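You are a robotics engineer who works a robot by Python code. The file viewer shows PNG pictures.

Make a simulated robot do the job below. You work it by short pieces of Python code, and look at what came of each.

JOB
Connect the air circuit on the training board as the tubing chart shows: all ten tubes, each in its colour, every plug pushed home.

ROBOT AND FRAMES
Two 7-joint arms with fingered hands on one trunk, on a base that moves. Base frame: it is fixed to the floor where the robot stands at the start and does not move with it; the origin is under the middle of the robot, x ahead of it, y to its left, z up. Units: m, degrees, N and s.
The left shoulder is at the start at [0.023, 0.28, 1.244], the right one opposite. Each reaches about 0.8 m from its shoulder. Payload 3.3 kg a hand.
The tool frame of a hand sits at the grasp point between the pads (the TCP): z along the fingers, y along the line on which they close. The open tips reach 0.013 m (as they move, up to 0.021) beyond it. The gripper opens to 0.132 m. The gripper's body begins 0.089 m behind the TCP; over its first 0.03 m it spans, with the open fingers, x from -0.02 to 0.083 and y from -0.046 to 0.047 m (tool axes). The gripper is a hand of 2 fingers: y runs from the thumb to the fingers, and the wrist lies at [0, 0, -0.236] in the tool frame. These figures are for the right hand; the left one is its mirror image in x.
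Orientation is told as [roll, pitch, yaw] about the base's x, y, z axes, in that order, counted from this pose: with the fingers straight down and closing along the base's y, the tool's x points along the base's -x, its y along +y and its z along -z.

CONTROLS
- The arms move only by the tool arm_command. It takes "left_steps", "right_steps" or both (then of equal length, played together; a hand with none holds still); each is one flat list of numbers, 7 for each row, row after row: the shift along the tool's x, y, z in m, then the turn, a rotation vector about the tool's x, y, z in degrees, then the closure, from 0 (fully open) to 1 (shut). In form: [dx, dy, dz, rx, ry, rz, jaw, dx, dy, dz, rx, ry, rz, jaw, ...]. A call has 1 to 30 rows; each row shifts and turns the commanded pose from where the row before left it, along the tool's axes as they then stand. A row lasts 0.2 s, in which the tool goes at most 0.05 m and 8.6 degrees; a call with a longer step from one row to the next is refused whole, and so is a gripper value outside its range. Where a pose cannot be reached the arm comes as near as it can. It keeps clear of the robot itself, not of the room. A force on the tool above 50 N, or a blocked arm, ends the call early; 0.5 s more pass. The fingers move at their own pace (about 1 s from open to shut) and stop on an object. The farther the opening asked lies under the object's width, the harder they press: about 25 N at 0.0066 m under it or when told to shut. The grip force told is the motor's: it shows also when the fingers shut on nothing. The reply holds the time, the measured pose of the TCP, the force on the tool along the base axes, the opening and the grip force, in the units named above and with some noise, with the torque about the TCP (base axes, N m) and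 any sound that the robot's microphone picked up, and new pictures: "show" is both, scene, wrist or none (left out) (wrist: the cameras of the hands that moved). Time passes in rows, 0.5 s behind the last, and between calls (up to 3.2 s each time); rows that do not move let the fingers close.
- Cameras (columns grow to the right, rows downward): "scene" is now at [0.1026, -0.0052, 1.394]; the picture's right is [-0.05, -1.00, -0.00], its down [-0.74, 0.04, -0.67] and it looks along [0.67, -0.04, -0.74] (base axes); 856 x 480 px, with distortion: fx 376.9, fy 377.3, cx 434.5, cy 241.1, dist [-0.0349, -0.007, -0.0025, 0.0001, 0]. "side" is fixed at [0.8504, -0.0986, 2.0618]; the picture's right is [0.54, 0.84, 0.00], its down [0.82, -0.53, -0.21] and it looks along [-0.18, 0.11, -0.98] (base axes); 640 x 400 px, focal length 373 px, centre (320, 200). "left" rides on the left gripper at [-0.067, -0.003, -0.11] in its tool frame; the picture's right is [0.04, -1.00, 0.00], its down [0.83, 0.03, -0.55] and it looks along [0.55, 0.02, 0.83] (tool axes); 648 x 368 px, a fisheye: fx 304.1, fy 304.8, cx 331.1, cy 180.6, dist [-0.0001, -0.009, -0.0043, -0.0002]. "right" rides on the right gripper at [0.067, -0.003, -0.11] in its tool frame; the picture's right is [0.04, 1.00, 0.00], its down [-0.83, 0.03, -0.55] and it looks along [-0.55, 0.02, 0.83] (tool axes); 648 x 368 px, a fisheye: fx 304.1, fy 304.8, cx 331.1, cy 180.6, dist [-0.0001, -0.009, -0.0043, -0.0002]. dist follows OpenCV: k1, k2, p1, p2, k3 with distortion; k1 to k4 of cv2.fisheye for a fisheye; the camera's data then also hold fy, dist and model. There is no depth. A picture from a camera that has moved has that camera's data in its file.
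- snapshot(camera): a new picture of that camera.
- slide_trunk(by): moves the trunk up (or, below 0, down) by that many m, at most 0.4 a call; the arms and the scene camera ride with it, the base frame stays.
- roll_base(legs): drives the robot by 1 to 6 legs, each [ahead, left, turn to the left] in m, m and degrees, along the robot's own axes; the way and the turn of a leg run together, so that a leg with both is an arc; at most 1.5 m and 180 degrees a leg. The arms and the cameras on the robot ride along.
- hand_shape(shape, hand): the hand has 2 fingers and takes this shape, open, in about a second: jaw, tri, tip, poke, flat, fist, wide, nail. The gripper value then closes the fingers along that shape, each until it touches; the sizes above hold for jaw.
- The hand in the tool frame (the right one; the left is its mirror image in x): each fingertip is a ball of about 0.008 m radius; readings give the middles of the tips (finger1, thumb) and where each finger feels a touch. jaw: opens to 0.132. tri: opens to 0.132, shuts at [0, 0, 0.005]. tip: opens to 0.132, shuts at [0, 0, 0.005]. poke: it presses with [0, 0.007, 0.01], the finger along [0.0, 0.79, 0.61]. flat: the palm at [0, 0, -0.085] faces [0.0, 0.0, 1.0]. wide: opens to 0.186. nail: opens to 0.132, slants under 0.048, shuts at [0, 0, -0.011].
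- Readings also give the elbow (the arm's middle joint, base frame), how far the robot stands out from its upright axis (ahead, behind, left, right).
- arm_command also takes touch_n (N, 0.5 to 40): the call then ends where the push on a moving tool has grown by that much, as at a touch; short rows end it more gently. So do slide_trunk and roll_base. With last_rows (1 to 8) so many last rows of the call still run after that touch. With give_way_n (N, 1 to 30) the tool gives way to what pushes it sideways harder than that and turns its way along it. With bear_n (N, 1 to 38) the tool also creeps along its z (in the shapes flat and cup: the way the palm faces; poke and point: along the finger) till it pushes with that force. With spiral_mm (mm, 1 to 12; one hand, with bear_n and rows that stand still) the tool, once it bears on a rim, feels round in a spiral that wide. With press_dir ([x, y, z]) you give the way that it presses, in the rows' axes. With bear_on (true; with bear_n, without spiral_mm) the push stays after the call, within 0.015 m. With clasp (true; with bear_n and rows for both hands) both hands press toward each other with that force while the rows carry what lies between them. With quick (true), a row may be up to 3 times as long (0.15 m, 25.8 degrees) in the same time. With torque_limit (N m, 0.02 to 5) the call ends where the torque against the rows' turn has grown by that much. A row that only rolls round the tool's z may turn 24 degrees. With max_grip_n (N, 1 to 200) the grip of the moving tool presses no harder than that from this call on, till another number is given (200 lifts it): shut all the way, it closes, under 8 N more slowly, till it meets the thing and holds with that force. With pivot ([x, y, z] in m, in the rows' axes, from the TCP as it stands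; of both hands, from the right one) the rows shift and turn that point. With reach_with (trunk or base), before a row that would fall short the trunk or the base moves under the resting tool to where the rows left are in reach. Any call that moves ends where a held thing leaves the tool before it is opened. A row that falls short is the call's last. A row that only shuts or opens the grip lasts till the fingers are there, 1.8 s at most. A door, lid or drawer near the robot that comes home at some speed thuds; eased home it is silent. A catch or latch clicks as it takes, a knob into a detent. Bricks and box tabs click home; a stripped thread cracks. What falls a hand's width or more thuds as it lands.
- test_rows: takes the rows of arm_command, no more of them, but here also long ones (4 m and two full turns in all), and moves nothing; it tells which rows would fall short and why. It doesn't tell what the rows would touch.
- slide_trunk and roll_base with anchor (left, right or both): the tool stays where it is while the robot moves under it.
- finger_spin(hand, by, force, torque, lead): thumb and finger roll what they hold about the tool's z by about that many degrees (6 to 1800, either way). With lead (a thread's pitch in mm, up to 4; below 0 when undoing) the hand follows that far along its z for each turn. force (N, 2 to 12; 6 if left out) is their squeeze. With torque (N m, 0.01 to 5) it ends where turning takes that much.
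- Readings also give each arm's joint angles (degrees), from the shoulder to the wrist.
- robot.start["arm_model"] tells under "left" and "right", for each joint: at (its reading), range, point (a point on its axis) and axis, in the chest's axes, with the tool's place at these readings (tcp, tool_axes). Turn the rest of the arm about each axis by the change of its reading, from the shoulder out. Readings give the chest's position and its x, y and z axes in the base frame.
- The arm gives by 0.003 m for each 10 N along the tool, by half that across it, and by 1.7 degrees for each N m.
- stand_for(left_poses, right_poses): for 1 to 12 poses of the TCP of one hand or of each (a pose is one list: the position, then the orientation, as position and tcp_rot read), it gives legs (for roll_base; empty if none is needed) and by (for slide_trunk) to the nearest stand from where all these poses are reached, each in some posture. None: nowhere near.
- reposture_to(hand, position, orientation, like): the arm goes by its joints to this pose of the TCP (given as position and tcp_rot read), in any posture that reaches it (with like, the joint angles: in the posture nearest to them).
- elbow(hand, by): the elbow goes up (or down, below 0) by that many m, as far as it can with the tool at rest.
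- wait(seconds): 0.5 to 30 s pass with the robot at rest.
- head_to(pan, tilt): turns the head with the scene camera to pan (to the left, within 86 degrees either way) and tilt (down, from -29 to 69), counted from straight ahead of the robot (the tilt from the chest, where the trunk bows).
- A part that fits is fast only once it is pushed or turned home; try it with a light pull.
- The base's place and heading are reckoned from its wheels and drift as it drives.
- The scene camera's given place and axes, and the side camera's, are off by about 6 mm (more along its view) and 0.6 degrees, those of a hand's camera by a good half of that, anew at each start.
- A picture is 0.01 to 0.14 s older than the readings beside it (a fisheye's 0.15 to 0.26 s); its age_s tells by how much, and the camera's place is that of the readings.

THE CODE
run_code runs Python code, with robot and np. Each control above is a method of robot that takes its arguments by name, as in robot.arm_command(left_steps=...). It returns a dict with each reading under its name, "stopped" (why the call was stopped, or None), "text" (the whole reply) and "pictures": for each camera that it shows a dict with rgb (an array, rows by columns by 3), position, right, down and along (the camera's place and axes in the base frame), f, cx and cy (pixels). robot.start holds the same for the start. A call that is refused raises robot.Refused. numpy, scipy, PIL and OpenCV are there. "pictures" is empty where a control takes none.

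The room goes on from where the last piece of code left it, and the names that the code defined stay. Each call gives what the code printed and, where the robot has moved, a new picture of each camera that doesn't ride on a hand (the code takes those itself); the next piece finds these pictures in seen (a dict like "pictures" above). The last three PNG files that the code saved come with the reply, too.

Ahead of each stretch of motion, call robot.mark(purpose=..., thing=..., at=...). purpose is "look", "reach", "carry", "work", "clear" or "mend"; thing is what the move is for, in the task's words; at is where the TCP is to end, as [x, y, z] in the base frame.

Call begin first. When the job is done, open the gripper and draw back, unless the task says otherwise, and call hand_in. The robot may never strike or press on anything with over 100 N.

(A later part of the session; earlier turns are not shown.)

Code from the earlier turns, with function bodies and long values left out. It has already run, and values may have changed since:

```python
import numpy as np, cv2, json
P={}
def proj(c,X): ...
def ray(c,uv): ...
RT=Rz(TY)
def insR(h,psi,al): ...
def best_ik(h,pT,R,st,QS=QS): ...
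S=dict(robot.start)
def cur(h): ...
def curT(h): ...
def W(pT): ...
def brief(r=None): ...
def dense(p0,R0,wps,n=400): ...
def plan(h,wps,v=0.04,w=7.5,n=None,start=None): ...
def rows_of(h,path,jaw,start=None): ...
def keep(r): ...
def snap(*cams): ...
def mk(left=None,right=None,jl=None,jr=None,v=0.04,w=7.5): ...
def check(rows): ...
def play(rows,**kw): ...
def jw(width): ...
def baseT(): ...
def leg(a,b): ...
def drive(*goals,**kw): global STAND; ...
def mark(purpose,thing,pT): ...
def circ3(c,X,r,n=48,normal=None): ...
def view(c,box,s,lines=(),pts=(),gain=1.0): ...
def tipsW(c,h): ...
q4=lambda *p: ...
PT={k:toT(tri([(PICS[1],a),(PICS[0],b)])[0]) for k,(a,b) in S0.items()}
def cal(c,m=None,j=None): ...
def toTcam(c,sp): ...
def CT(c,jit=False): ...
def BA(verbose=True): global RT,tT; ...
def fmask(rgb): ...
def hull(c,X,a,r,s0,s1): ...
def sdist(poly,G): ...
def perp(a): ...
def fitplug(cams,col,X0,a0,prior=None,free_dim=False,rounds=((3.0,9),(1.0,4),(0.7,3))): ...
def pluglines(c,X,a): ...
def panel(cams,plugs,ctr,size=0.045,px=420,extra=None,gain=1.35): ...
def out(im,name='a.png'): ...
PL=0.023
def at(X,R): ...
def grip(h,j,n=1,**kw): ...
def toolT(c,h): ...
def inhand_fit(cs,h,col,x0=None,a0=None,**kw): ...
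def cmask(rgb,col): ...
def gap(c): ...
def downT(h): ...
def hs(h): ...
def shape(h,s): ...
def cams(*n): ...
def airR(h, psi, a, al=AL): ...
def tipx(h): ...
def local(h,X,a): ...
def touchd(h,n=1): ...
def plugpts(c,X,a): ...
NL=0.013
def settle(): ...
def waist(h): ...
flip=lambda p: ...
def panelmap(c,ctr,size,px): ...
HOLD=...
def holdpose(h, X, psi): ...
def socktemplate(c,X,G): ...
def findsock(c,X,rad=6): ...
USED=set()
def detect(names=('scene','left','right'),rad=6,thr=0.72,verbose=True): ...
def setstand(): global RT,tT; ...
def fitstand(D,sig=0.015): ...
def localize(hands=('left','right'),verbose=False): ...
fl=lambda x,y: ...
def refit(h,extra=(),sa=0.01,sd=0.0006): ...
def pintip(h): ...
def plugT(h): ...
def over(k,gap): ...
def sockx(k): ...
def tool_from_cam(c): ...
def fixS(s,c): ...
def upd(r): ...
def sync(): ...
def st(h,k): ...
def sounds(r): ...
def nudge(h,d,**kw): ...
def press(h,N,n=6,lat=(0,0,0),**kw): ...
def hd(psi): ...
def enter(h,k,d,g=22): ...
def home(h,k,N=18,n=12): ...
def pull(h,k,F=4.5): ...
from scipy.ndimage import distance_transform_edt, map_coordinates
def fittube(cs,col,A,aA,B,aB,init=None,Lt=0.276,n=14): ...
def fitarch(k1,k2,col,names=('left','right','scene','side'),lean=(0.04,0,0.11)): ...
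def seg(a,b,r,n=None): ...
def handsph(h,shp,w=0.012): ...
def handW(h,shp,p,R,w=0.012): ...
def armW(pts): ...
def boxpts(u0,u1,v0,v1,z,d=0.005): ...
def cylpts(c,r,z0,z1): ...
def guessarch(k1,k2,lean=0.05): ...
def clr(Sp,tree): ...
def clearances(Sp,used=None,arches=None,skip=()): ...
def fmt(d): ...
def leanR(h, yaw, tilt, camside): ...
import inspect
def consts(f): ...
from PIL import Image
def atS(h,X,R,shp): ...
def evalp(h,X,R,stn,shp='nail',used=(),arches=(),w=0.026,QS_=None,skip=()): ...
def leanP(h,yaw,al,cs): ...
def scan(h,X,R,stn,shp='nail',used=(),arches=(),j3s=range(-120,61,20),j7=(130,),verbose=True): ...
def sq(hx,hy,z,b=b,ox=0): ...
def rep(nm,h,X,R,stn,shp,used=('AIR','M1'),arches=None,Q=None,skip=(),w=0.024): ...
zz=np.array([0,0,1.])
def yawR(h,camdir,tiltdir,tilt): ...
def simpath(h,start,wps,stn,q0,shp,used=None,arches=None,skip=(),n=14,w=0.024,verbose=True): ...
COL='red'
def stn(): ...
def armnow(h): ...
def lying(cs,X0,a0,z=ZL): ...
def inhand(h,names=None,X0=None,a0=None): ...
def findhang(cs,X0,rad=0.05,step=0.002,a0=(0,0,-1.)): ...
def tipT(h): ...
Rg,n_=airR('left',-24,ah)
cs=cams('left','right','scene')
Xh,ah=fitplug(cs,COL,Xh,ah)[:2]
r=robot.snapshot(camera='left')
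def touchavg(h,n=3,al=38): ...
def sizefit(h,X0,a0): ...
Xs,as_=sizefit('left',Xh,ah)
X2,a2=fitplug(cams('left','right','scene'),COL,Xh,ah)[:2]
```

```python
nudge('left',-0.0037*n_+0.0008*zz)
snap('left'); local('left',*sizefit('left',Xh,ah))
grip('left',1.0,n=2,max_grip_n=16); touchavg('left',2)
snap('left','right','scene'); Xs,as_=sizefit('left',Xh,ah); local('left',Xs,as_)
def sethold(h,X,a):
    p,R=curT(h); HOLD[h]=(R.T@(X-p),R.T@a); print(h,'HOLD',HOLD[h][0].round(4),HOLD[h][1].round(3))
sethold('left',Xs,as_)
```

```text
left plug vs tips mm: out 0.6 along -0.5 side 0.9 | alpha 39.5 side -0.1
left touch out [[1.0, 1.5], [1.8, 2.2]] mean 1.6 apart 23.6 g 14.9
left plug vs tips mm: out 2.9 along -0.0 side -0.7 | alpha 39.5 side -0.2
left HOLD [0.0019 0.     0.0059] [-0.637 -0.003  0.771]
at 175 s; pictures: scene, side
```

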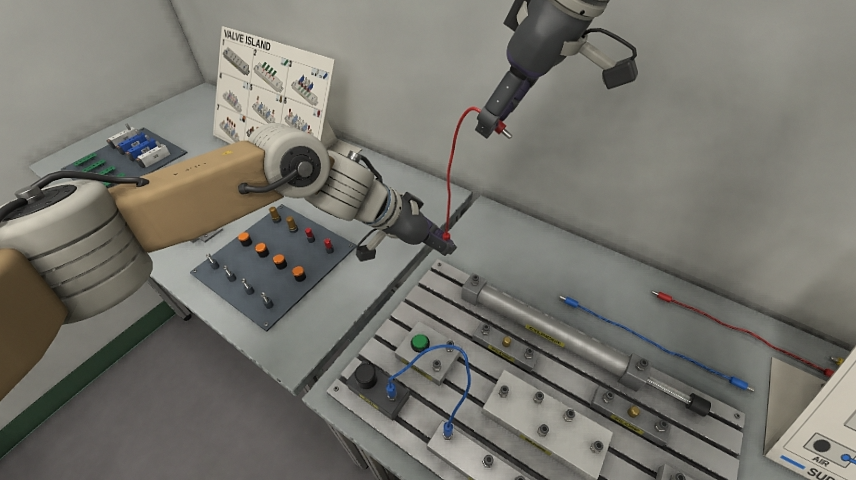

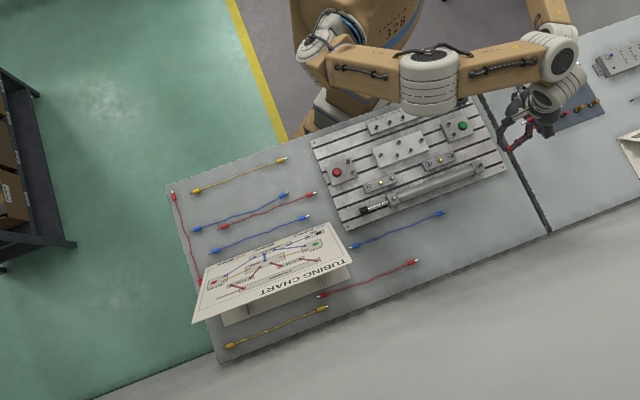

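```python
def outof(h,X,a):
    d=X-tipT(h); p,R=curT(h); n=np.cross(R[:,1],a); n/=np.linalg.norm(n); n*=np.sign(n@R[:,2])
    return d@n*1e3,d@a*1e3,d@R[:,1]*1e3,n
p_,R_=curT('left')
play(mk(left=[(p_+0.0022*n_,R_)],jl=jw(0.018),v=0.003))
settle(); snap('left'); Xs,as_=sizefit('left',Xh,ah); local('left',Xs,as_)
```

```text
left plug vs tips mm: out -1.3 along 0.8 side 0.2 | alpha 39.4 side -0.2
at 177 s; pictures: scene, side
```

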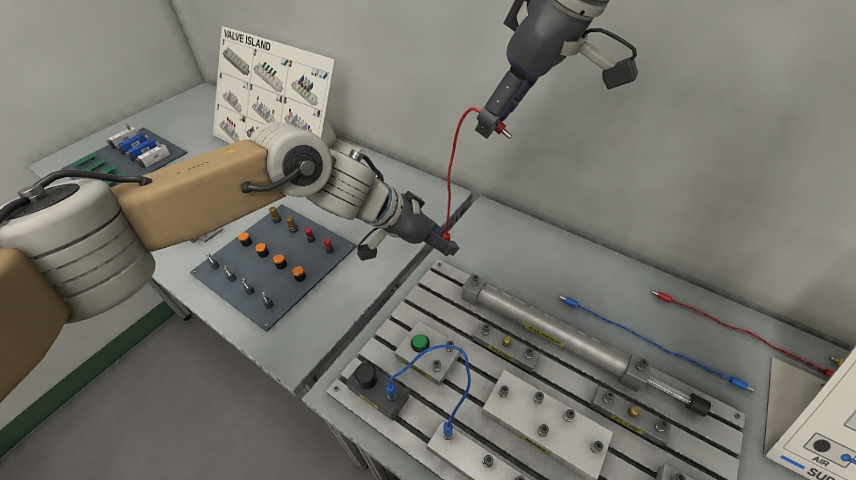

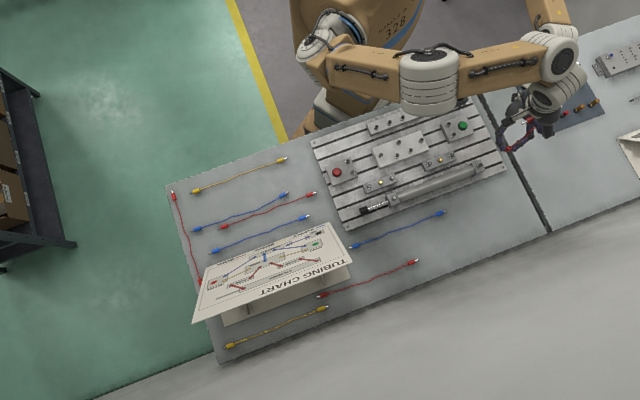

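```python
grip('left',1.0,n=2,max_grip_n=16); m=touchavg('left',2)
snap('left','right','scene'); Xs,as_=sizefit('left',Xh,ah); local('left',Xs,as_)
sethold('left',Xs,as_)
wl=[holdpose('left',(0.68,0.79,1.09),-26),holdpose('left',(0.69,0.74,1.195),-28)]
wr=[(np.array([0.685,0.645,1.115]),insR('right',90,26)),(np.array([0.69,0.67,0.995]),insR('right',88,32))]
rows=mk(right=wr,left=wl,v=0.025,w=5); print(len(rows['right'])); check(rows)
```

```text
left touch out [[0.1, 1.7], [-0.3, 1.3]] mean 0.7 apart 22.8 g 16.7
left plug vs tips mm: out 0.5 along 0.4 side -0.8 | alpha 39.4 side -0.2
left HOLD [ 0.0001 -0.0007  0.005 ] [-0.635 -0.004  0.772]
12
12 rows: every row is in reach
left fingertips at the last pose, as now bent (base frame): [[0.819, 0.557, 1.194], [0.834, 0.575, 1.195]]
right fingertips at the last pose, as now bent (base frame): [[0.799, 0.493, 1.006], [0.822, 0.487, 1.006]]
at 178 s; pictures: scene, side
```

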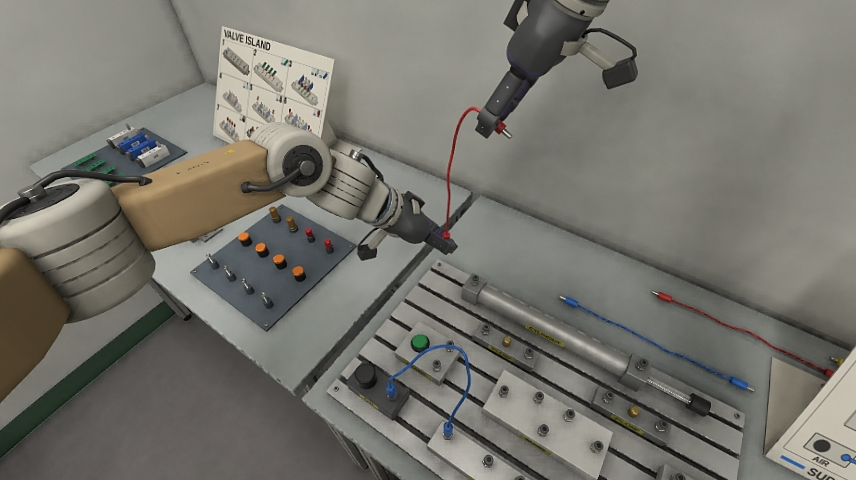

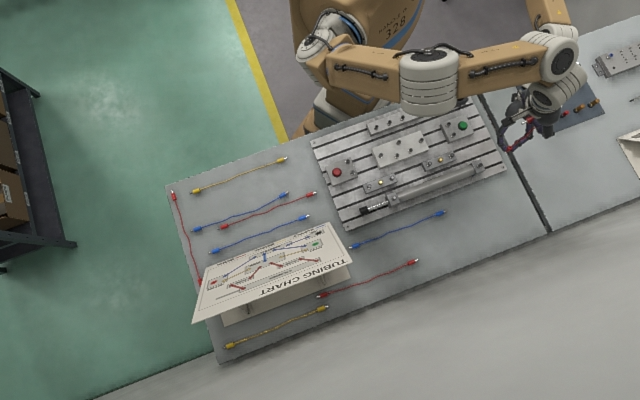

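```python
mark('carry','red tube',wl[-1][0])
play(rows); hs('left'); hs('right')
mark('reach','second plug of the red tube',wr[-1][0])
grip('right',jw(0.032),n=1); upd(robot.wait(seconds=1.0))
snap('left','right','scene','side'); touchavg('left',1)
cs=cams('right','scene')
Xh,ah=findhang(cs,tipT('right'),rad=0.05); print(Xh,ah,tipT('right'))
out([np.hstack([P['left']['rgb'][::-1,::-1],P['right']['rgb'][::-1,::-1]]),panel(cams('right','scene','side'),[(Xh,ah)],Xh,size=0.04,px=432)])
```

```text
left t 181.9 w 0.0102 g 16.5 tips [[0.0003, 0.0115, 0.0049], [-0.0003, -0.0113, 0.004]] touch [[0.0006, 0.0062, 0.005], [0.001, -0.0067, 0.005]] F [0.4, 0.6, -0.1] T [0.6861 0.7414 1.1982]
right t 181.9 w 0.0055 g 6.7 tips [[-0.0001, 0.0094, -0.0105], [-0.0001, -0.0134, -0.0112]] touch [[-0.0026, 0.0049, -0.0044], [-0.001, -0.0074, -0.0052]] F [0.1, 0.3, 0.7] T [0.6888 0.6695 0.995 ]
left touch out [[0.9, 1.1]] mean 1.0 apart 22.8 g 16.3
[0.6893 0.6896 0.9847] [ 0.1014  0.2985 -0.949 ] [0.6892 0.6637 1.0042]
at 186 s; pictures: scene, side, a.png
```

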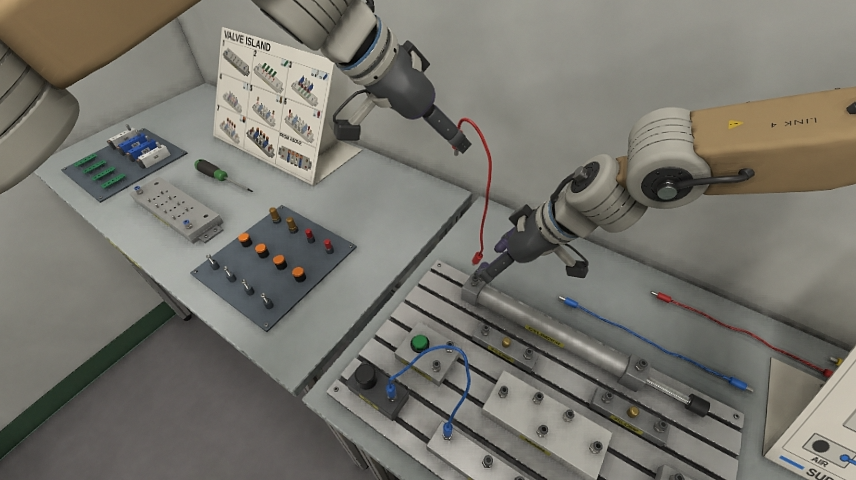

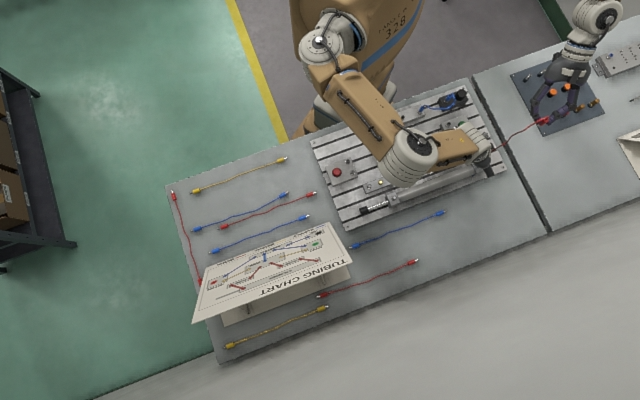

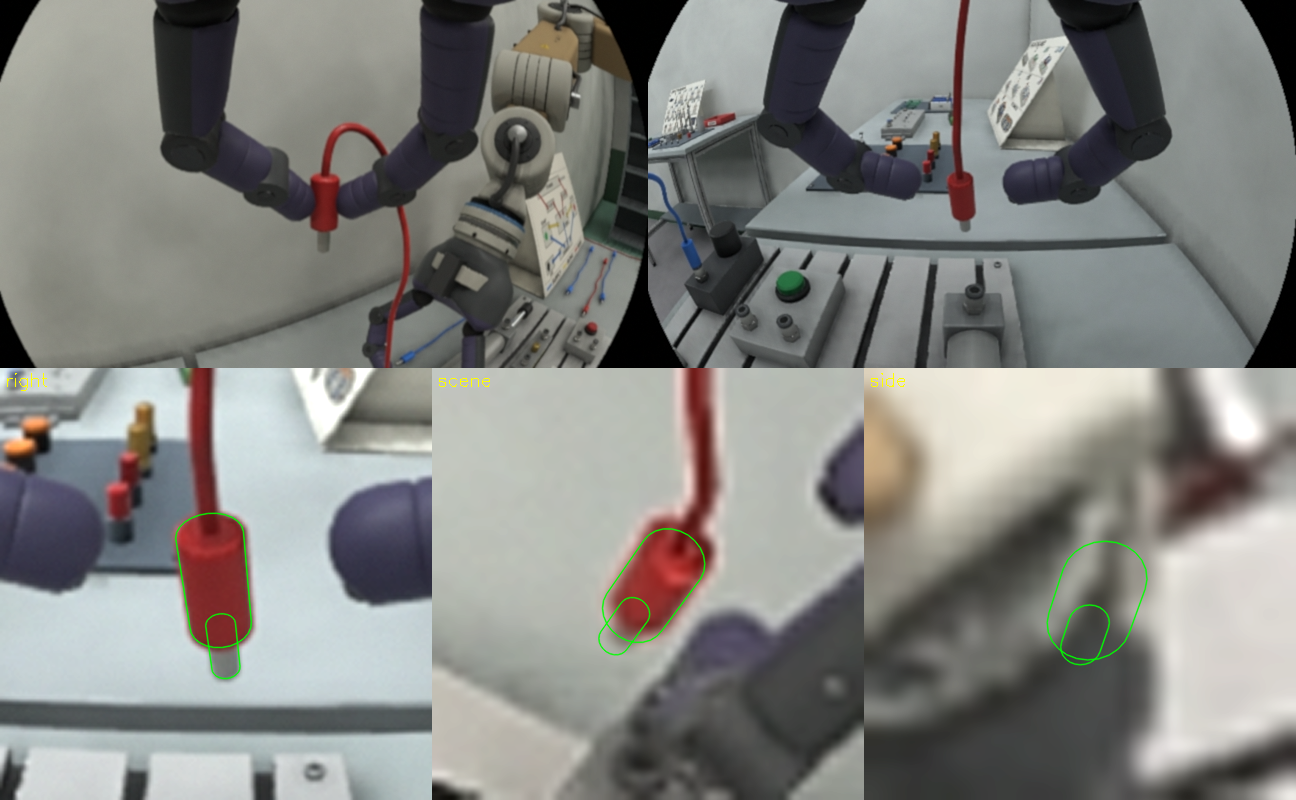

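```python
Rg,n_=airR('right',88,ah)
Xg=atS('right',Xh,Rg,'nail')
print(fmt(clearances(handW('right','nail',Xg,Rg,0.024))))
mark('reach','second plug of the red tube',Xg)
rows=mk(right=[(Xg-0.014*n_,Rg),(Xg-0.001*n_,Rg)],jr=jw(0.021),v=0.012,w=6); print(len(rows['right']))
play(rows); settle(); snap('left','right','scene')
cs=cams('right','scene')
Xh,ah=fitplug(cs,COL,Xh,ah)[:2]; local('right',Xh,ah)
Xs,as_=sizefit('right',Xh,ah); local('right',Xs,as_)
out(panel(cs,[(Xs,as_)],Xh,size=0.04,px=450,extra=tipx('right')))
```

```text
wall 230 chart 347 board 64 plugs 60 tubes 109
7
right plug vs tips mm: out 1.5 along 1.0 side -0.4 | alpha 36.8 side 0.5
right plug vs tips mm: out 1.3 along 1.0 side -0.4 | alpha 36.8 side 0.5
at 189 s; pictures: scene, side, a.png
```

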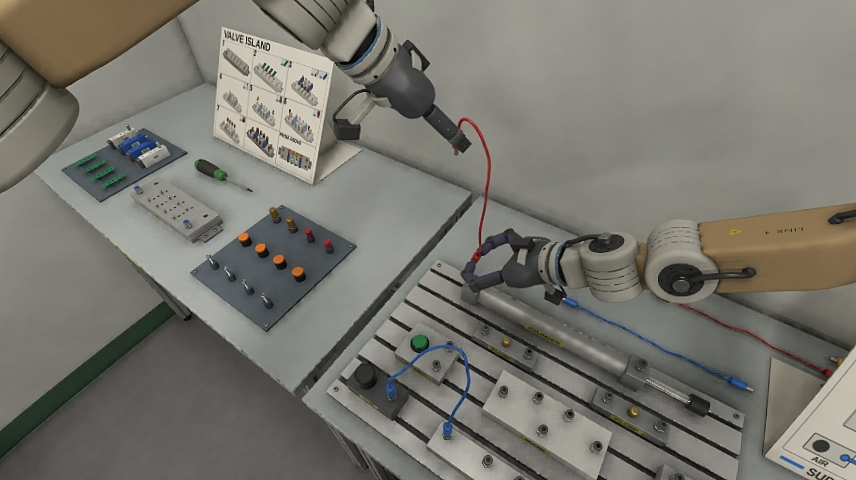

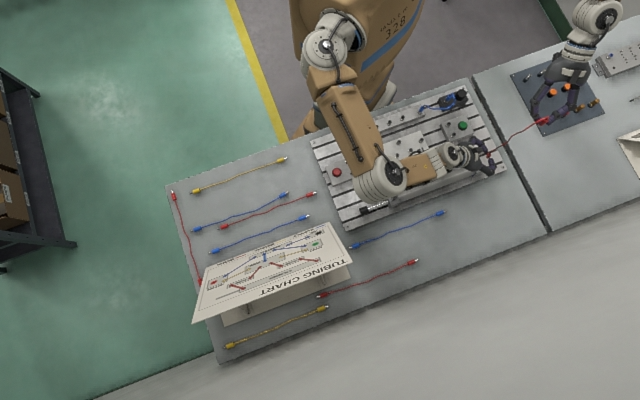

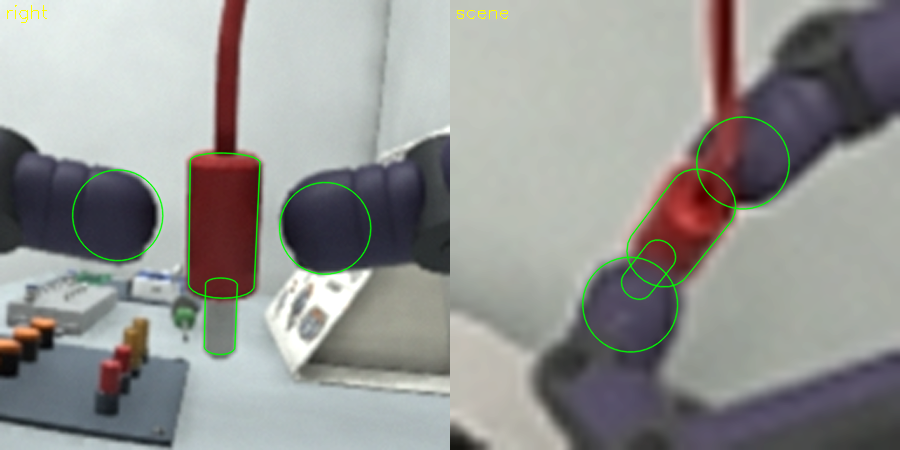

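```python
nudge('right',0.0022*n_+0.0005*ah)
snap('right'); local('right',*sizefit('right',Xh,ah))
grip('right',1.0,n=2,max_grip_n=16); touchavg('right',2)
snap('right','scene'); Xs,as_=sizefit('right',Xh,ah); local('right',Xs,as_)
X2,a2=fitplug(cams('right','scene'),COL,Xh,ah)[:2]; local('right',X2,a2)
sethold('right',Xs,as_)
```

```text
right plug vs tips mm: out 0.1 along 1.7 side -0.8 | alpha 36.9 side 0.4
right touch out [[0.8, -0.9], [0.4, 0.3]] mean 0.2 apart 23.1 g 16.2
right plug vs tips mm: out 1.0 along 2.5 side -0.5 | alpha 36.9 side -0.6
right plug vs tips mm: out 0.7 along 2.4 side -0.5 | alpha 35.3 side -1.8
right HOLD [ 0.0008 -0.0007 -0.0093] [ 0.6   -0.011  0.8  ]
at 191 s; pictures: scene, side
```

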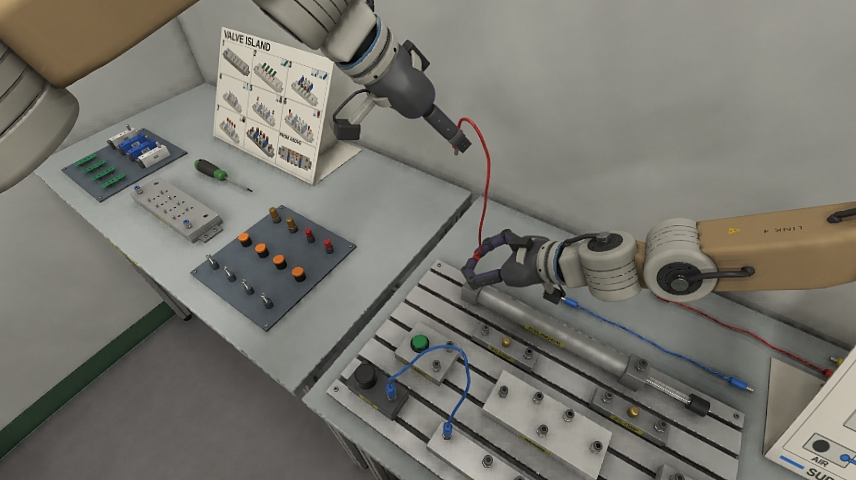

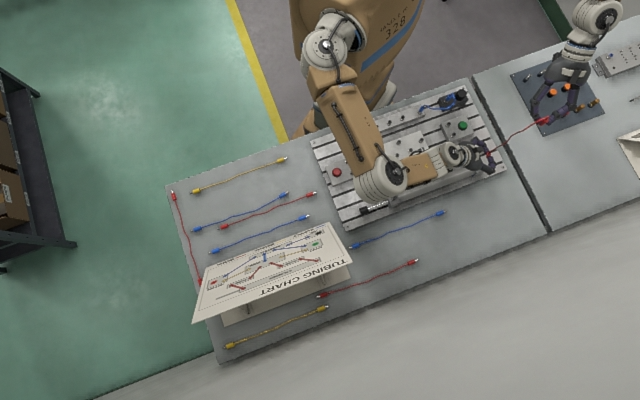

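```python
def handhand(pl,pr):
    A=handW('left',S['left_shape'],*pl,0.012); B=handW('right',S['right_shape'],*pr,0.012)
    return (np.linalg.norm(A[:,None,:3]-B[None,:,:3],axis=2)-A[:,3,None]-B[None,:,3]).min()
wr=[holdpose('right',(0.65,0.645,0.965),82),holdpose('right',over('FLo',0.005),80)]
wl=[holdpose('left',(0.70,0.735,1.07),-30),holdpose('left',(0.703,0.705,0.985),-30)]
print('hh',handhand(wl[-1],wr[-1]),fmt(clearances(handW('right','nail',*holdpose('right',over('FLo',-0.013),80),0.024),skip=('FLo',))))
rows=mk(right=wr,left=wl,v=0.025,w=5); print(len(rows['right'])); check(rows)
mark('carry','red tube',wr[-1][0])
play(rows); settle(); snap('left','right','scene','side'); localize()
def look(h,k,size=0.03,px=500,ex=()):
    o='left' if h=='right' else 'right'
    refit(h,*( (ex,) if ex else ()))
    st(h,k)
    X,a=plugT(h)
    out(panel(cams(h,o,'scene'),[(X,a)],PT[k]+[0,0,0.008],size=size,px=px,extra=sockx(k)))
look('right','FLo')
```

```text
hh 0.05340251928841569 wall 288 chart 330 board 11 plugs 30 tubes 69
11
11 rows: every row is in reach
left fingertips at the last pose, as now bent (base frame): [[0.826, 0.519, 0.985], [0.841, 0.537, 0.985]]
right fingertips at the last pose, as now bent (base frame): [[0.737, 0.474, 0.927], [0.758, 0.465, 0.928]]
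scene inliers 10 of 10 shift [ 0.2 -0.4] 0.05
with hands [-0.1 -0.2] -0.06
right plug vs tips mm: out 0.7 along 2.2 side -0.2 | alpha 36.9 side -1.6
right pin-socket mm [0.5 0.4 3. ] F [-0.1124 -0.2807 -0.11  ] w 0.0083 g 16.3 touch [[0.0012, 0.0064, -0.0102], [0.0012, -0.0067, -0.0109]]
at 194 s; pictures: scene, side, a.png
```

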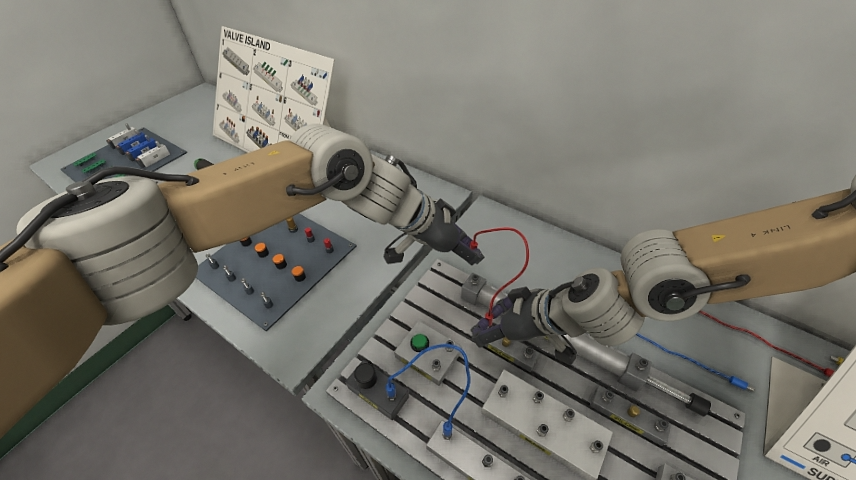

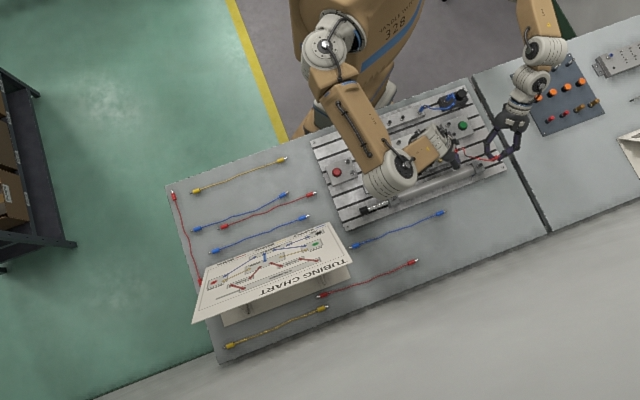

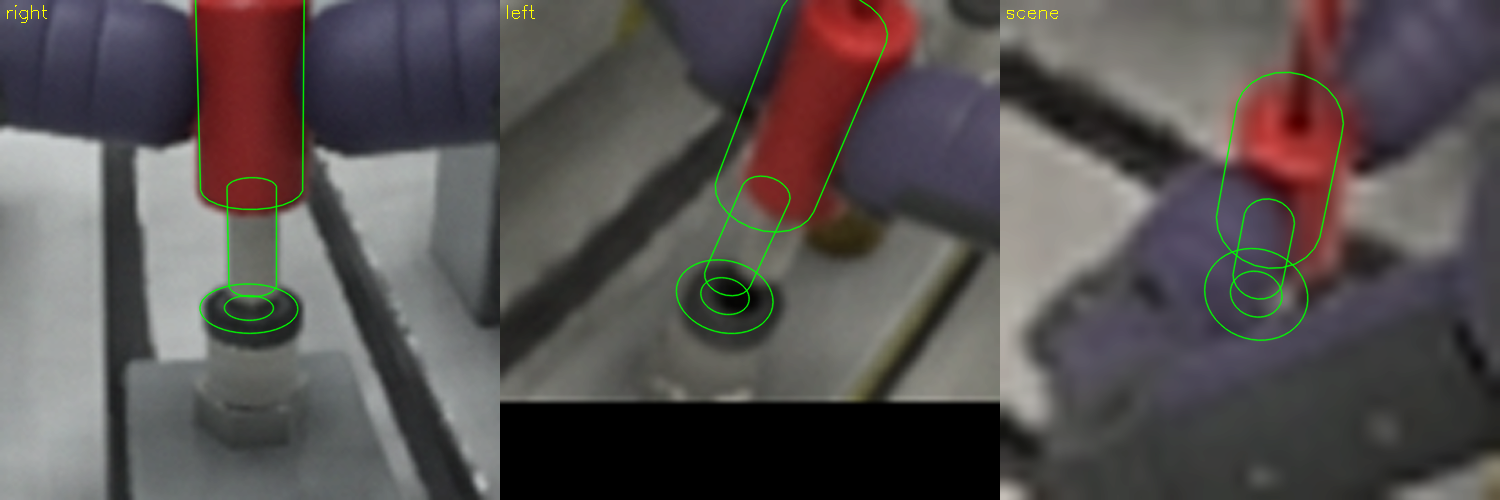

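```python
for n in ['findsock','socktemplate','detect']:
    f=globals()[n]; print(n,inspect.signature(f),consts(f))
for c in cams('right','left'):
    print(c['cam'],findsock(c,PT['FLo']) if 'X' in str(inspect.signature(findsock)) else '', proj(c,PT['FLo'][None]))
```

```text
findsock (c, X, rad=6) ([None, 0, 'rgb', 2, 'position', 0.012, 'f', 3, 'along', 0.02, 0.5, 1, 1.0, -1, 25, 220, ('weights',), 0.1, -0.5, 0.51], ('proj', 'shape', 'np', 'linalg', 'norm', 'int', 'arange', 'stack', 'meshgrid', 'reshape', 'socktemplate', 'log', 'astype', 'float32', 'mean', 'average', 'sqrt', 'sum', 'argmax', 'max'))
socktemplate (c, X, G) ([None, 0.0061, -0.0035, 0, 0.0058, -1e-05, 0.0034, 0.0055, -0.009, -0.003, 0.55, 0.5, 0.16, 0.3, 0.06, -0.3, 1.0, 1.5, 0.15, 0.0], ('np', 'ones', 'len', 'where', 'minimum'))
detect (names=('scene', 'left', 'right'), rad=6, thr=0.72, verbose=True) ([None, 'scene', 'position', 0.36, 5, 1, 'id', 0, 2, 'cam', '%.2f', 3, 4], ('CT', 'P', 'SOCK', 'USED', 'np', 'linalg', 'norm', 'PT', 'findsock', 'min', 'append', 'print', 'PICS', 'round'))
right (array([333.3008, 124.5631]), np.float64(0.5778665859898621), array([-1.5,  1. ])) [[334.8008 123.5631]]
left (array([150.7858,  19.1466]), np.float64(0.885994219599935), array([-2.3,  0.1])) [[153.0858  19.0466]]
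at 194 s; pictures: none, as the robot has not moved
```

```python
c=cams('right')[0]
G=np.array([[334.,123.],[300,100]]); t=socktemplate(c,PT['FLo'],G); print(type(t),t)
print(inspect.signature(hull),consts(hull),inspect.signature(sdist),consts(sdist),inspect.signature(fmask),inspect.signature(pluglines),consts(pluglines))
```

```text
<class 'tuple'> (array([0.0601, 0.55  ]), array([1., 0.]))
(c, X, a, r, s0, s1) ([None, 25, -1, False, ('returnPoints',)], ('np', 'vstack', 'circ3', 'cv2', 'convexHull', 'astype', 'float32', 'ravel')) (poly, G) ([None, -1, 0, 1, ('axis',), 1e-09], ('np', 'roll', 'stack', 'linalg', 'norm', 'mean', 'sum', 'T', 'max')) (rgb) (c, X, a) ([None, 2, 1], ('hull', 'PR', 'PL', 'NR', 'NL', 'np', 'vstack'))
at 194 s; pictures: none, as the robot has not moved
```

```python
from scipy.optimize import minimize
def findsock2(c,X,plug=None,rad=5):
    uv=proj(c,X[None])[0]; d=np.linalg.norm(X-c['position']); r=int(0.012*c['f']/d)+3
    ss=3; g=np.arange(-r*ss,r*ss+1)/ss
    G=np.stack(np.meshgrid(uv[0]+g,uv[1]+g),-1); n=len(g)
    T_,W_=socktemplate(c,X,G.reshape(-1,2)); T_=T_.reshape(n,n); W_=W_.reshape(n,n)
    T_=np.log(cv2.GaussianBlur(T_.astype(np.float32),(0,0),0.75*ss)+0.08)
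    img=np.log(c['rgb'].astype(np.float32).mean(2)/255+0.08)
    ok=np.ones(img.shape,np.float32); ok[(cmask(c['rgb'],COL)>0.3)]=0
    if plug is not None:
        m=np.zeros(img.shape,np.uint8)
        for L_ in pluglines(c,*plug): cv2.fillPoly(m,[np.round(L_*8).astype(np.int32)],1,shift=3)
        ok[cv2.dilate(m,np.ones((3,3),np.uint8))>0]=0
    Gs=G[::2,::2].reshape(-1,2); Ts=T_[::2,::2].ravel(); Ws=W_[::2,::2].ravel(); k=Ws>0; Gs,Ts,Ws=Gs[k],Ts[k],Ws[k]
    def sc(dd):
        co=[Gs[:,1]+dd[1],Gs[:,0]+dd[0]]
        I=map_coordinates(img,co,order=1,mode='nearest'); w=Ws*map_coordinates(ok,co,order=1,mode='constant')
        if w.sum()<0.35*Ws.sum(): return 0.
        a=I-np.average(I,weights=w); b=Ts-np.average(Ts,weights=w)
        return (w*a*b).sum()/np.sqrt((w*a*a).sum()*(w*b*b).sum()+1e-12)
    best=max(((sc((x,y)),x,y) for x in np.arange(-rad,rad+.1,1.) for y in np.arange(-rad,rad+.1,1.)))
    r_=minimize(lambda dd:-sc(dd),best[1:],method='Nelder-Mead',options=dict(xatol=0.03,fatol=1e-4,initial_simplex=np.array(best[1:])+np.array([[0,0],[.5,0],[0,.5]])))
    return uv+r_.x,-r_.fun
def relpin(h,k,names=None,show_=True,size=0.028,px=480):
    o='left' if h=='right' else 'right'
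    names=names or (h,o)
    X0,a0=plugT(h); L_=PL/2+NL; rows_=[]; ims=[]
    for nm in names:
        c=CT(P[nm]); dist=np.linalg.norm(X0-c['position']); vd=(X0-c['position'])/dist
        X,a=fitplug([c],COL,X0,a0,prior=lambda X,a:np.r_[(a-a0)/0.01,(X-X0)@vd/0.0005])[:2]
        tip=X+a*L_
        uv,s=findsock2(c,PT[k],(X,a))
        # socket point on the measured ray nearest to the model
        rr=ray(c,uv); rr=rr[1] if isinstance(rr,tuple) else rr; rr=np.array(rr).ravel(); rr/=np.linalg.norm(rr)
        Sx=c['position']+rr*((PT[k]-c['position'])@rr)
        vt=tip-c['position']; vt/=np.linalg.norm(vt); e1=np.cross(vt,zz); e1/=np.linalg.norm(e1); e2=np.cross(e1,vt)
        sg=dist/0.12*0.00025*(1 if s>0.7 else 4)
        rows_+= [(e1,(tip-Sx)@e1,sg),(e2,(tip-Sx)@e2,sg*1.6)]
        print(' ',nm,'score %.2f'%s,'sock shift',((Sx-PT[k])*1e3).round(1),'lateral %.1f up %.1f'%((tip-Sx)@e1*1e3,(tip-Sx)@e2*1e3),'bearing %.0f'%np.degrees(np.arctan2(vt[1],vt[0])))
        if show_:
            tt=np.linspace(0,2*np.pi,30); ring=lambda r:Sx+r*np.c_[np.cos(tt),np.sin(tt),0*tt]
            ims.append(panel([c],[(X,a)],PT[k]+[0,0,0.008],size=size,px=px,extra=lambda c_:[proj(c_,ring(0.0061)),proj(c_,ring(0.0034))]))
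    d0=pintip(h)-PT[k]
    A=np.array([e/sg for e,_,sg in rows_]+list(np.eye(3)/0.002)); b=np.array([m/sg for _,m,sg in rows_]+list(d0/0.002))
    d=np.linalg.lstsq(A,b,rcond=None)[0]; sd=np.sqrt(np.diag(np.linalg.inv(A.T@A)))
    print(h,k,'pin-socket',(d*1e3).round(1),'+-',(sd*1e3).round(1),'model',(d0*1e3).round(1),'axis',a0.round(3))
    if show_: out(np.hstack(ims))
    return d
d=relpin('right','FLo')
```

```text
right score 0.85 sock shift [0.7 0.4 0.9] lateral -0.2 up 1.4 bearing 82
  left score 0.95 sock shift [-1.3 -0.9  0.6] lateral 0.6 up 3.1 bearing -76
right FLo pin-socket [-0.3 -1.5  2.6] +- [0.2 0.6 0.4] model [0.5 0.4 3. ] axis [ 0.019 -0.002 -1.   ]
at 194 s; pictures: a.png
```

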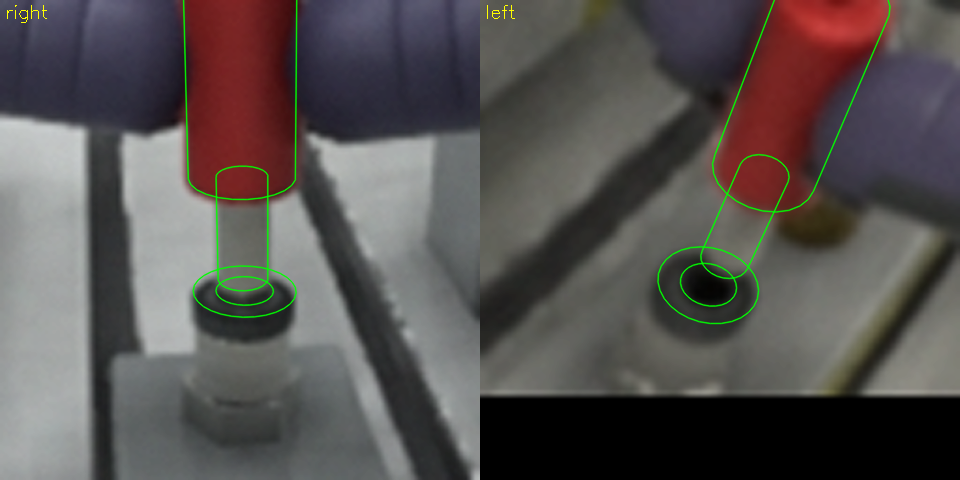

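```python
OFF={}
def st2(h,k):
    d=pintip(h)-PT[k]+OFF.get((h,k),0)
    F=RT.T@np.array(S.get(h+'_mean force') or S[h+'_contact_force'])
    print(h,k,'pin-socket',(d*1e3).round(1),'F',F.round(1),'g',S[h+'_finger_force'],'w',S[h+'_grip_width'],'touch',S[h+'_touch'],'heard',S.get('heard') if 'heard' in S.get('text','') else None)
    return d
def enter2(h,k,d,g=22):
    OFF[(h,k)]=d-(pintip(h)-PT[k])
    p,R=curT(h); p1=p+[-d[0],-d[1],-max(d[2]-0.002,0.0003)]; p2=p+[-d[0],-d[1],-d[2]-0.008]
    mark('work',COL+' plug',p+[-d[0],-d[1],-d[2]-NL])
    play(mk(**{h:[(p1,R),(p1-0.001*zz,R),(p2,R)]},v=0.002),touch_n=4,max_grip_n=g)
    settle(); snap('left','right'); return st2(h,k)
def show2(h,k,names=None,size=0.03,px=420):
    o='left' if h=='right' else 'right'
    out(panel(cams(*(names or (h,o,'scene'))),[],PT[k]+[0,0,0.008],size=size,px=px))
enter2('right','FLo',d); show2('right','FLo',('right','left'))
```

```text
STOP stopped in row 8 (right hand): the force on the tool changed by as much as was asked; the commanded pose now lies on the row's line, as far along as the tool got
right FLo pin-socket [-0.9  1.2 -2.9] F [-0.5  0.3 -0.1] g 22.2 w 0.0072 touch [[0.002, 0.0064, -0.0075], [0.0015, -0.0054, -0.0098]] heard None
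at 197 s; pictures: scene, side, a.png
```

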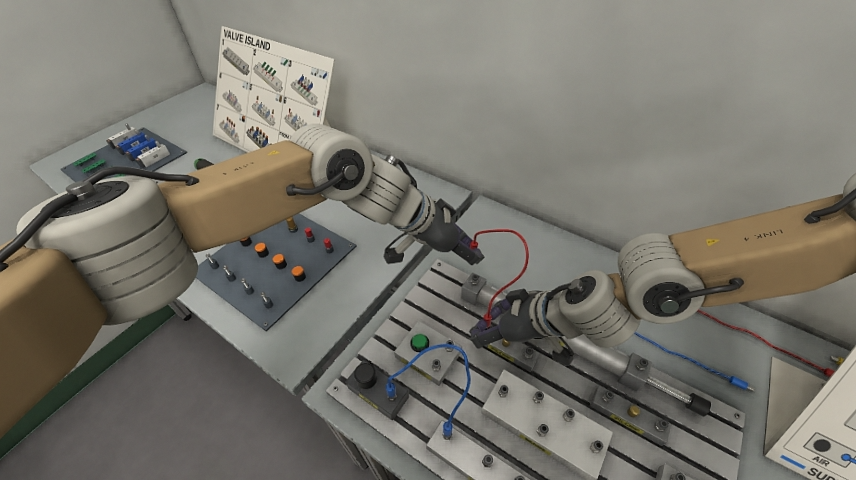

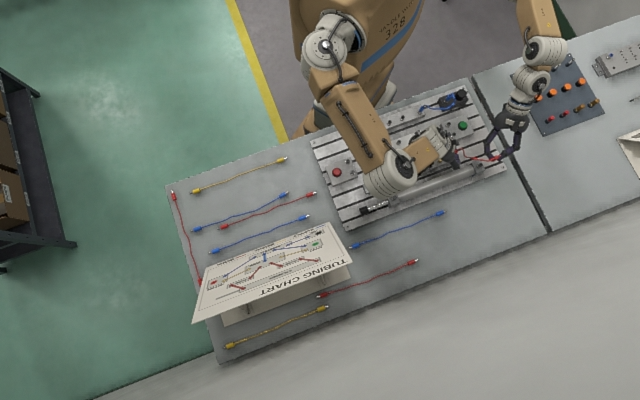

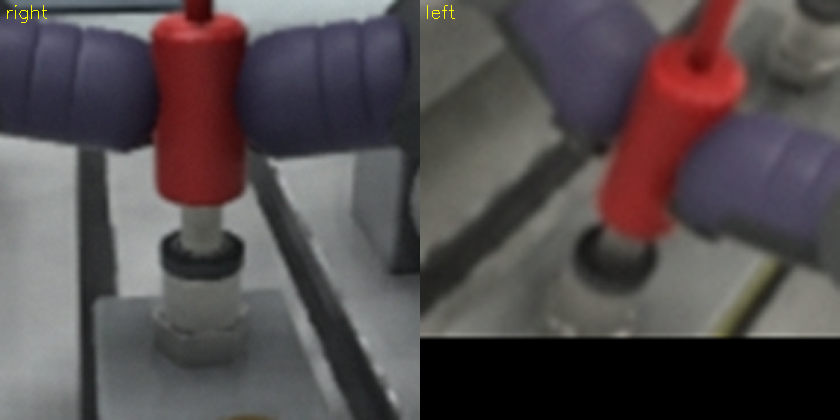

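```python
home('right','FLo'); st2('right','FLo'); show2('right','FLo',('right','left'))
```

```text
heard snap None
right pin-socket mm [  0.7   2.9 -13.3] F [-0.5174 -0.9533 12.64  ] w 0.0095 g 22.3 touch [[0.0031, 0.0058, -0.008], [0.0024, -0.0054, -0.0086]]
right FLo pin-socket [ -0.1   1.1 -13.7] F [-0.5 -1.  12.6] g 22.3 w 0.0095 touch [[0.0031, 0.0058, -0.008], [0.0024, -0.0054, -0.0086]] heard snap
at 200 s; pictures: scene, side, a.png
```

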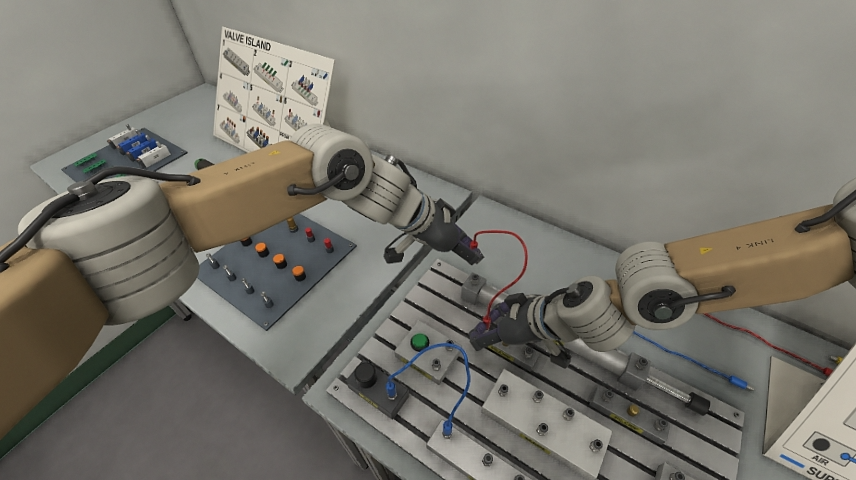

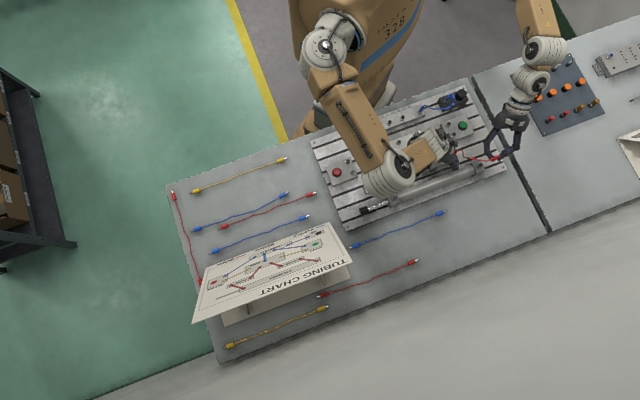

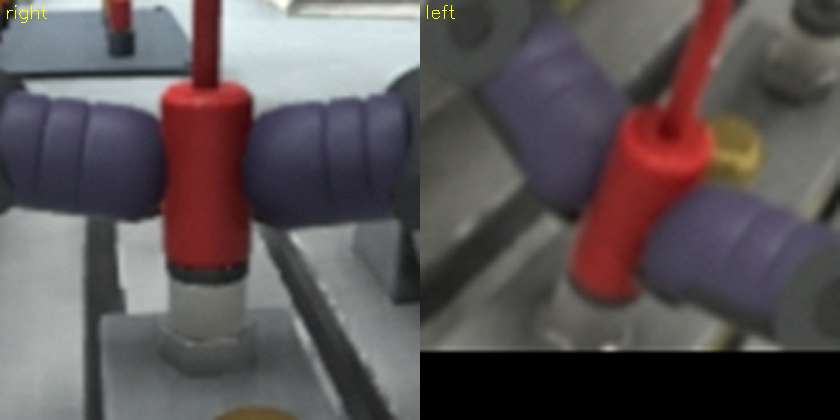

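```python
pull('right','FLo'); st2('right','FLo'); show2('right','FLo',('right','left'),px=360)
```

```text
F0 19.4 heard None force in the pull -1.6
right FLo pin-socket [ -0.1   0.3 -11.3] F [-1.4 -1.  -1.6] g 22.1 w 0.0067 touch [[0.003, 0.0059, -0.0077], [0.0012, -0.0058, -0.0097]] heard None
at 202 s; pictures: scene, side, a.png
```

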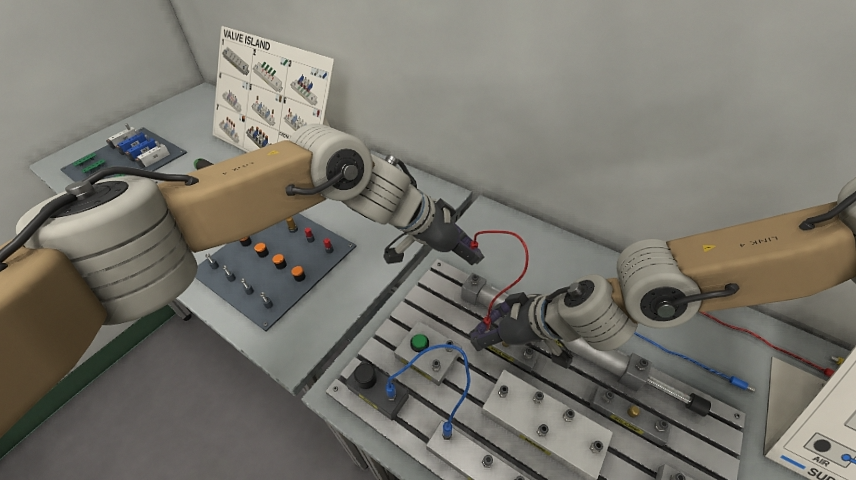

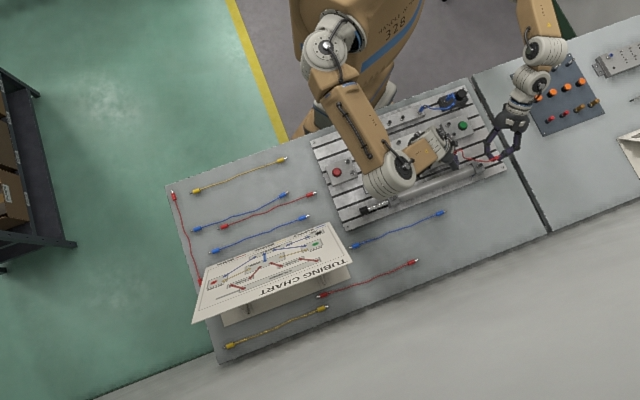

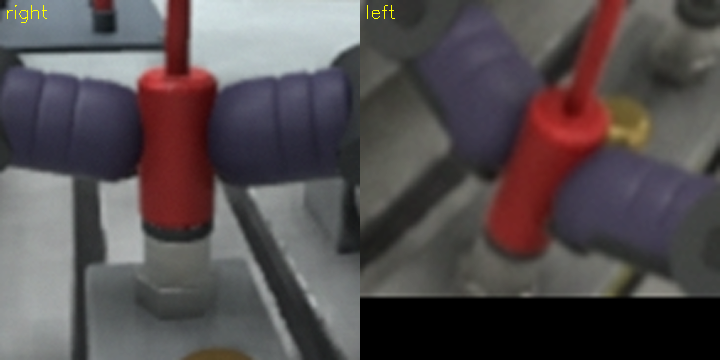

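```python
def Fz(h): return (RT.T@np.array(S[h+'_contact_force']))[2]
nudge('right',0.0014*zz); print('F',Fz('right'),'heard' in S['text'])
snap('right','left'); im1=panel(cams('right','left'),[],PT['FLo']+[0,0,0.008],size=0.03,px=360)
ok='heard' not in S['text'] and Fz('right')<-2.5
print(ok)
if ok:
    USED.add('FLo')
    p,R=curT('right')
    mark('clear','red plug',p+[-0.003,-0.03,0.06])
    grip('right',jw(0.022),n=1)
    wr=[(p-0.012*hd(80)+0.012*zz,R),(np.array([0.635,0.59,0.965]),insR('right',76,40))]
    refit('left')
    wl=[holdpose('left',over('CL',0.02),-30),holdpose('left',over('CL',0.005),-30)]
    rows=mk(right=wr,left=wl,v=0.015,w=5); print(len(rows['right']))
    play(rows); settle(); snap('left','right','scene'); refit('left')
    d=relpin('left','CL')
    Image.fromarray(im1).save('b.png')
```

```text
F -3.8 False
True
left plug vs tips mm: out 0.9 along -0.3 side -0.8 | alpha 39.4 side -1.4
8
left plug vs tips mm: out 1.0 along -0.4 side -0.7 | alpha 39.4 side -1.3
  left score 0.91 sock shift [0.6 0.1 0.8] lateral 2.0 up 5.6 bearing -33
  right score 0.73 sock shift [-0.6  0.6  0.8] lateral -0.7 up 11.4 bearing 68
left CL pin-socket [-1.9 -0.9  8.3] +- [0.4 0.4 0.5] model [-0.1 -1.7  6.6] axis [ 0.003  0.004 -1.   ]
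at 208 s; pictures: scene, side, a.png, b.png
```

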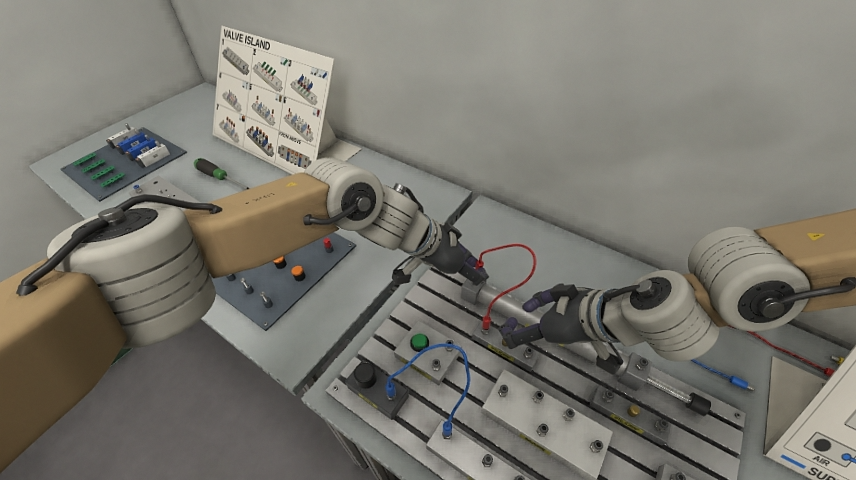

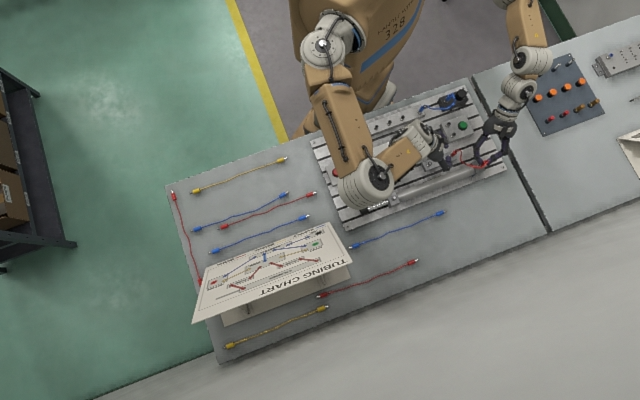

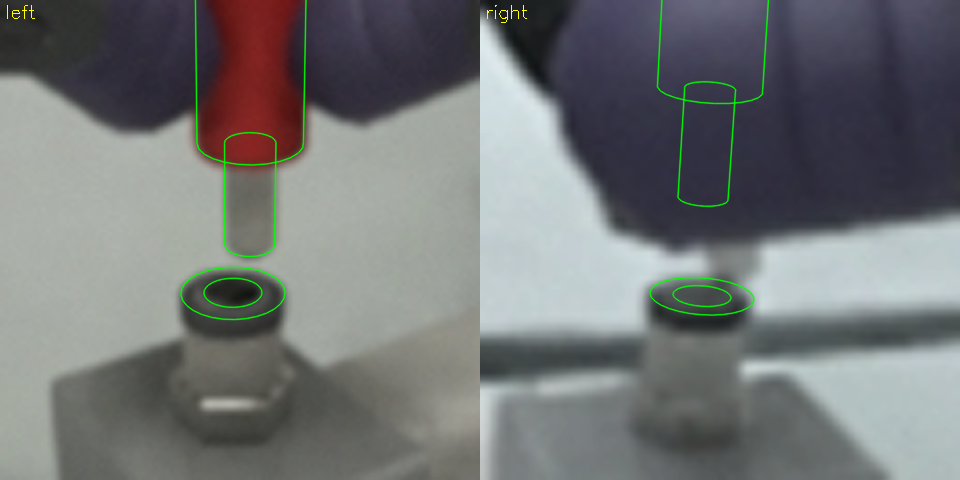

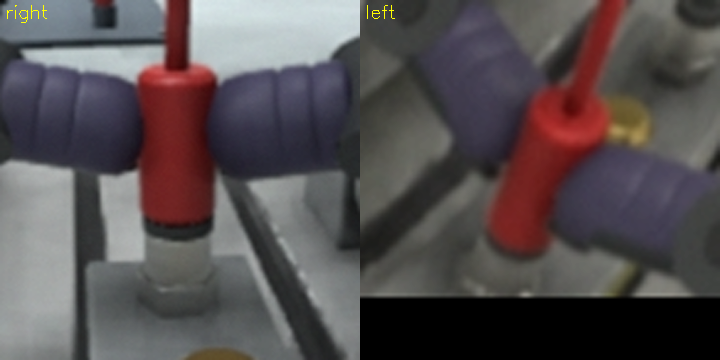

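```python
d=np.array([0.0021,-0.0037,0.0038])
enter2('left','CL',d); show2('left','CL',('left','right'))
```

```text
STOP stopped in row 9 (left hand): the force on the tool changed by as much as was asked; the commanded pose now lies on the row's line, as far along as the tool got
left CL pin-socket [ 0.3  1.7 -5.3] F [-0.2  0.5 -1.4] g 9.8 w 0.0095 touch [[0.0006, 0.0059, 0.0055], [0.0029, -0.0055, 0.0047]] heard None
at 211 s; pictures: scene, side, a.png
```

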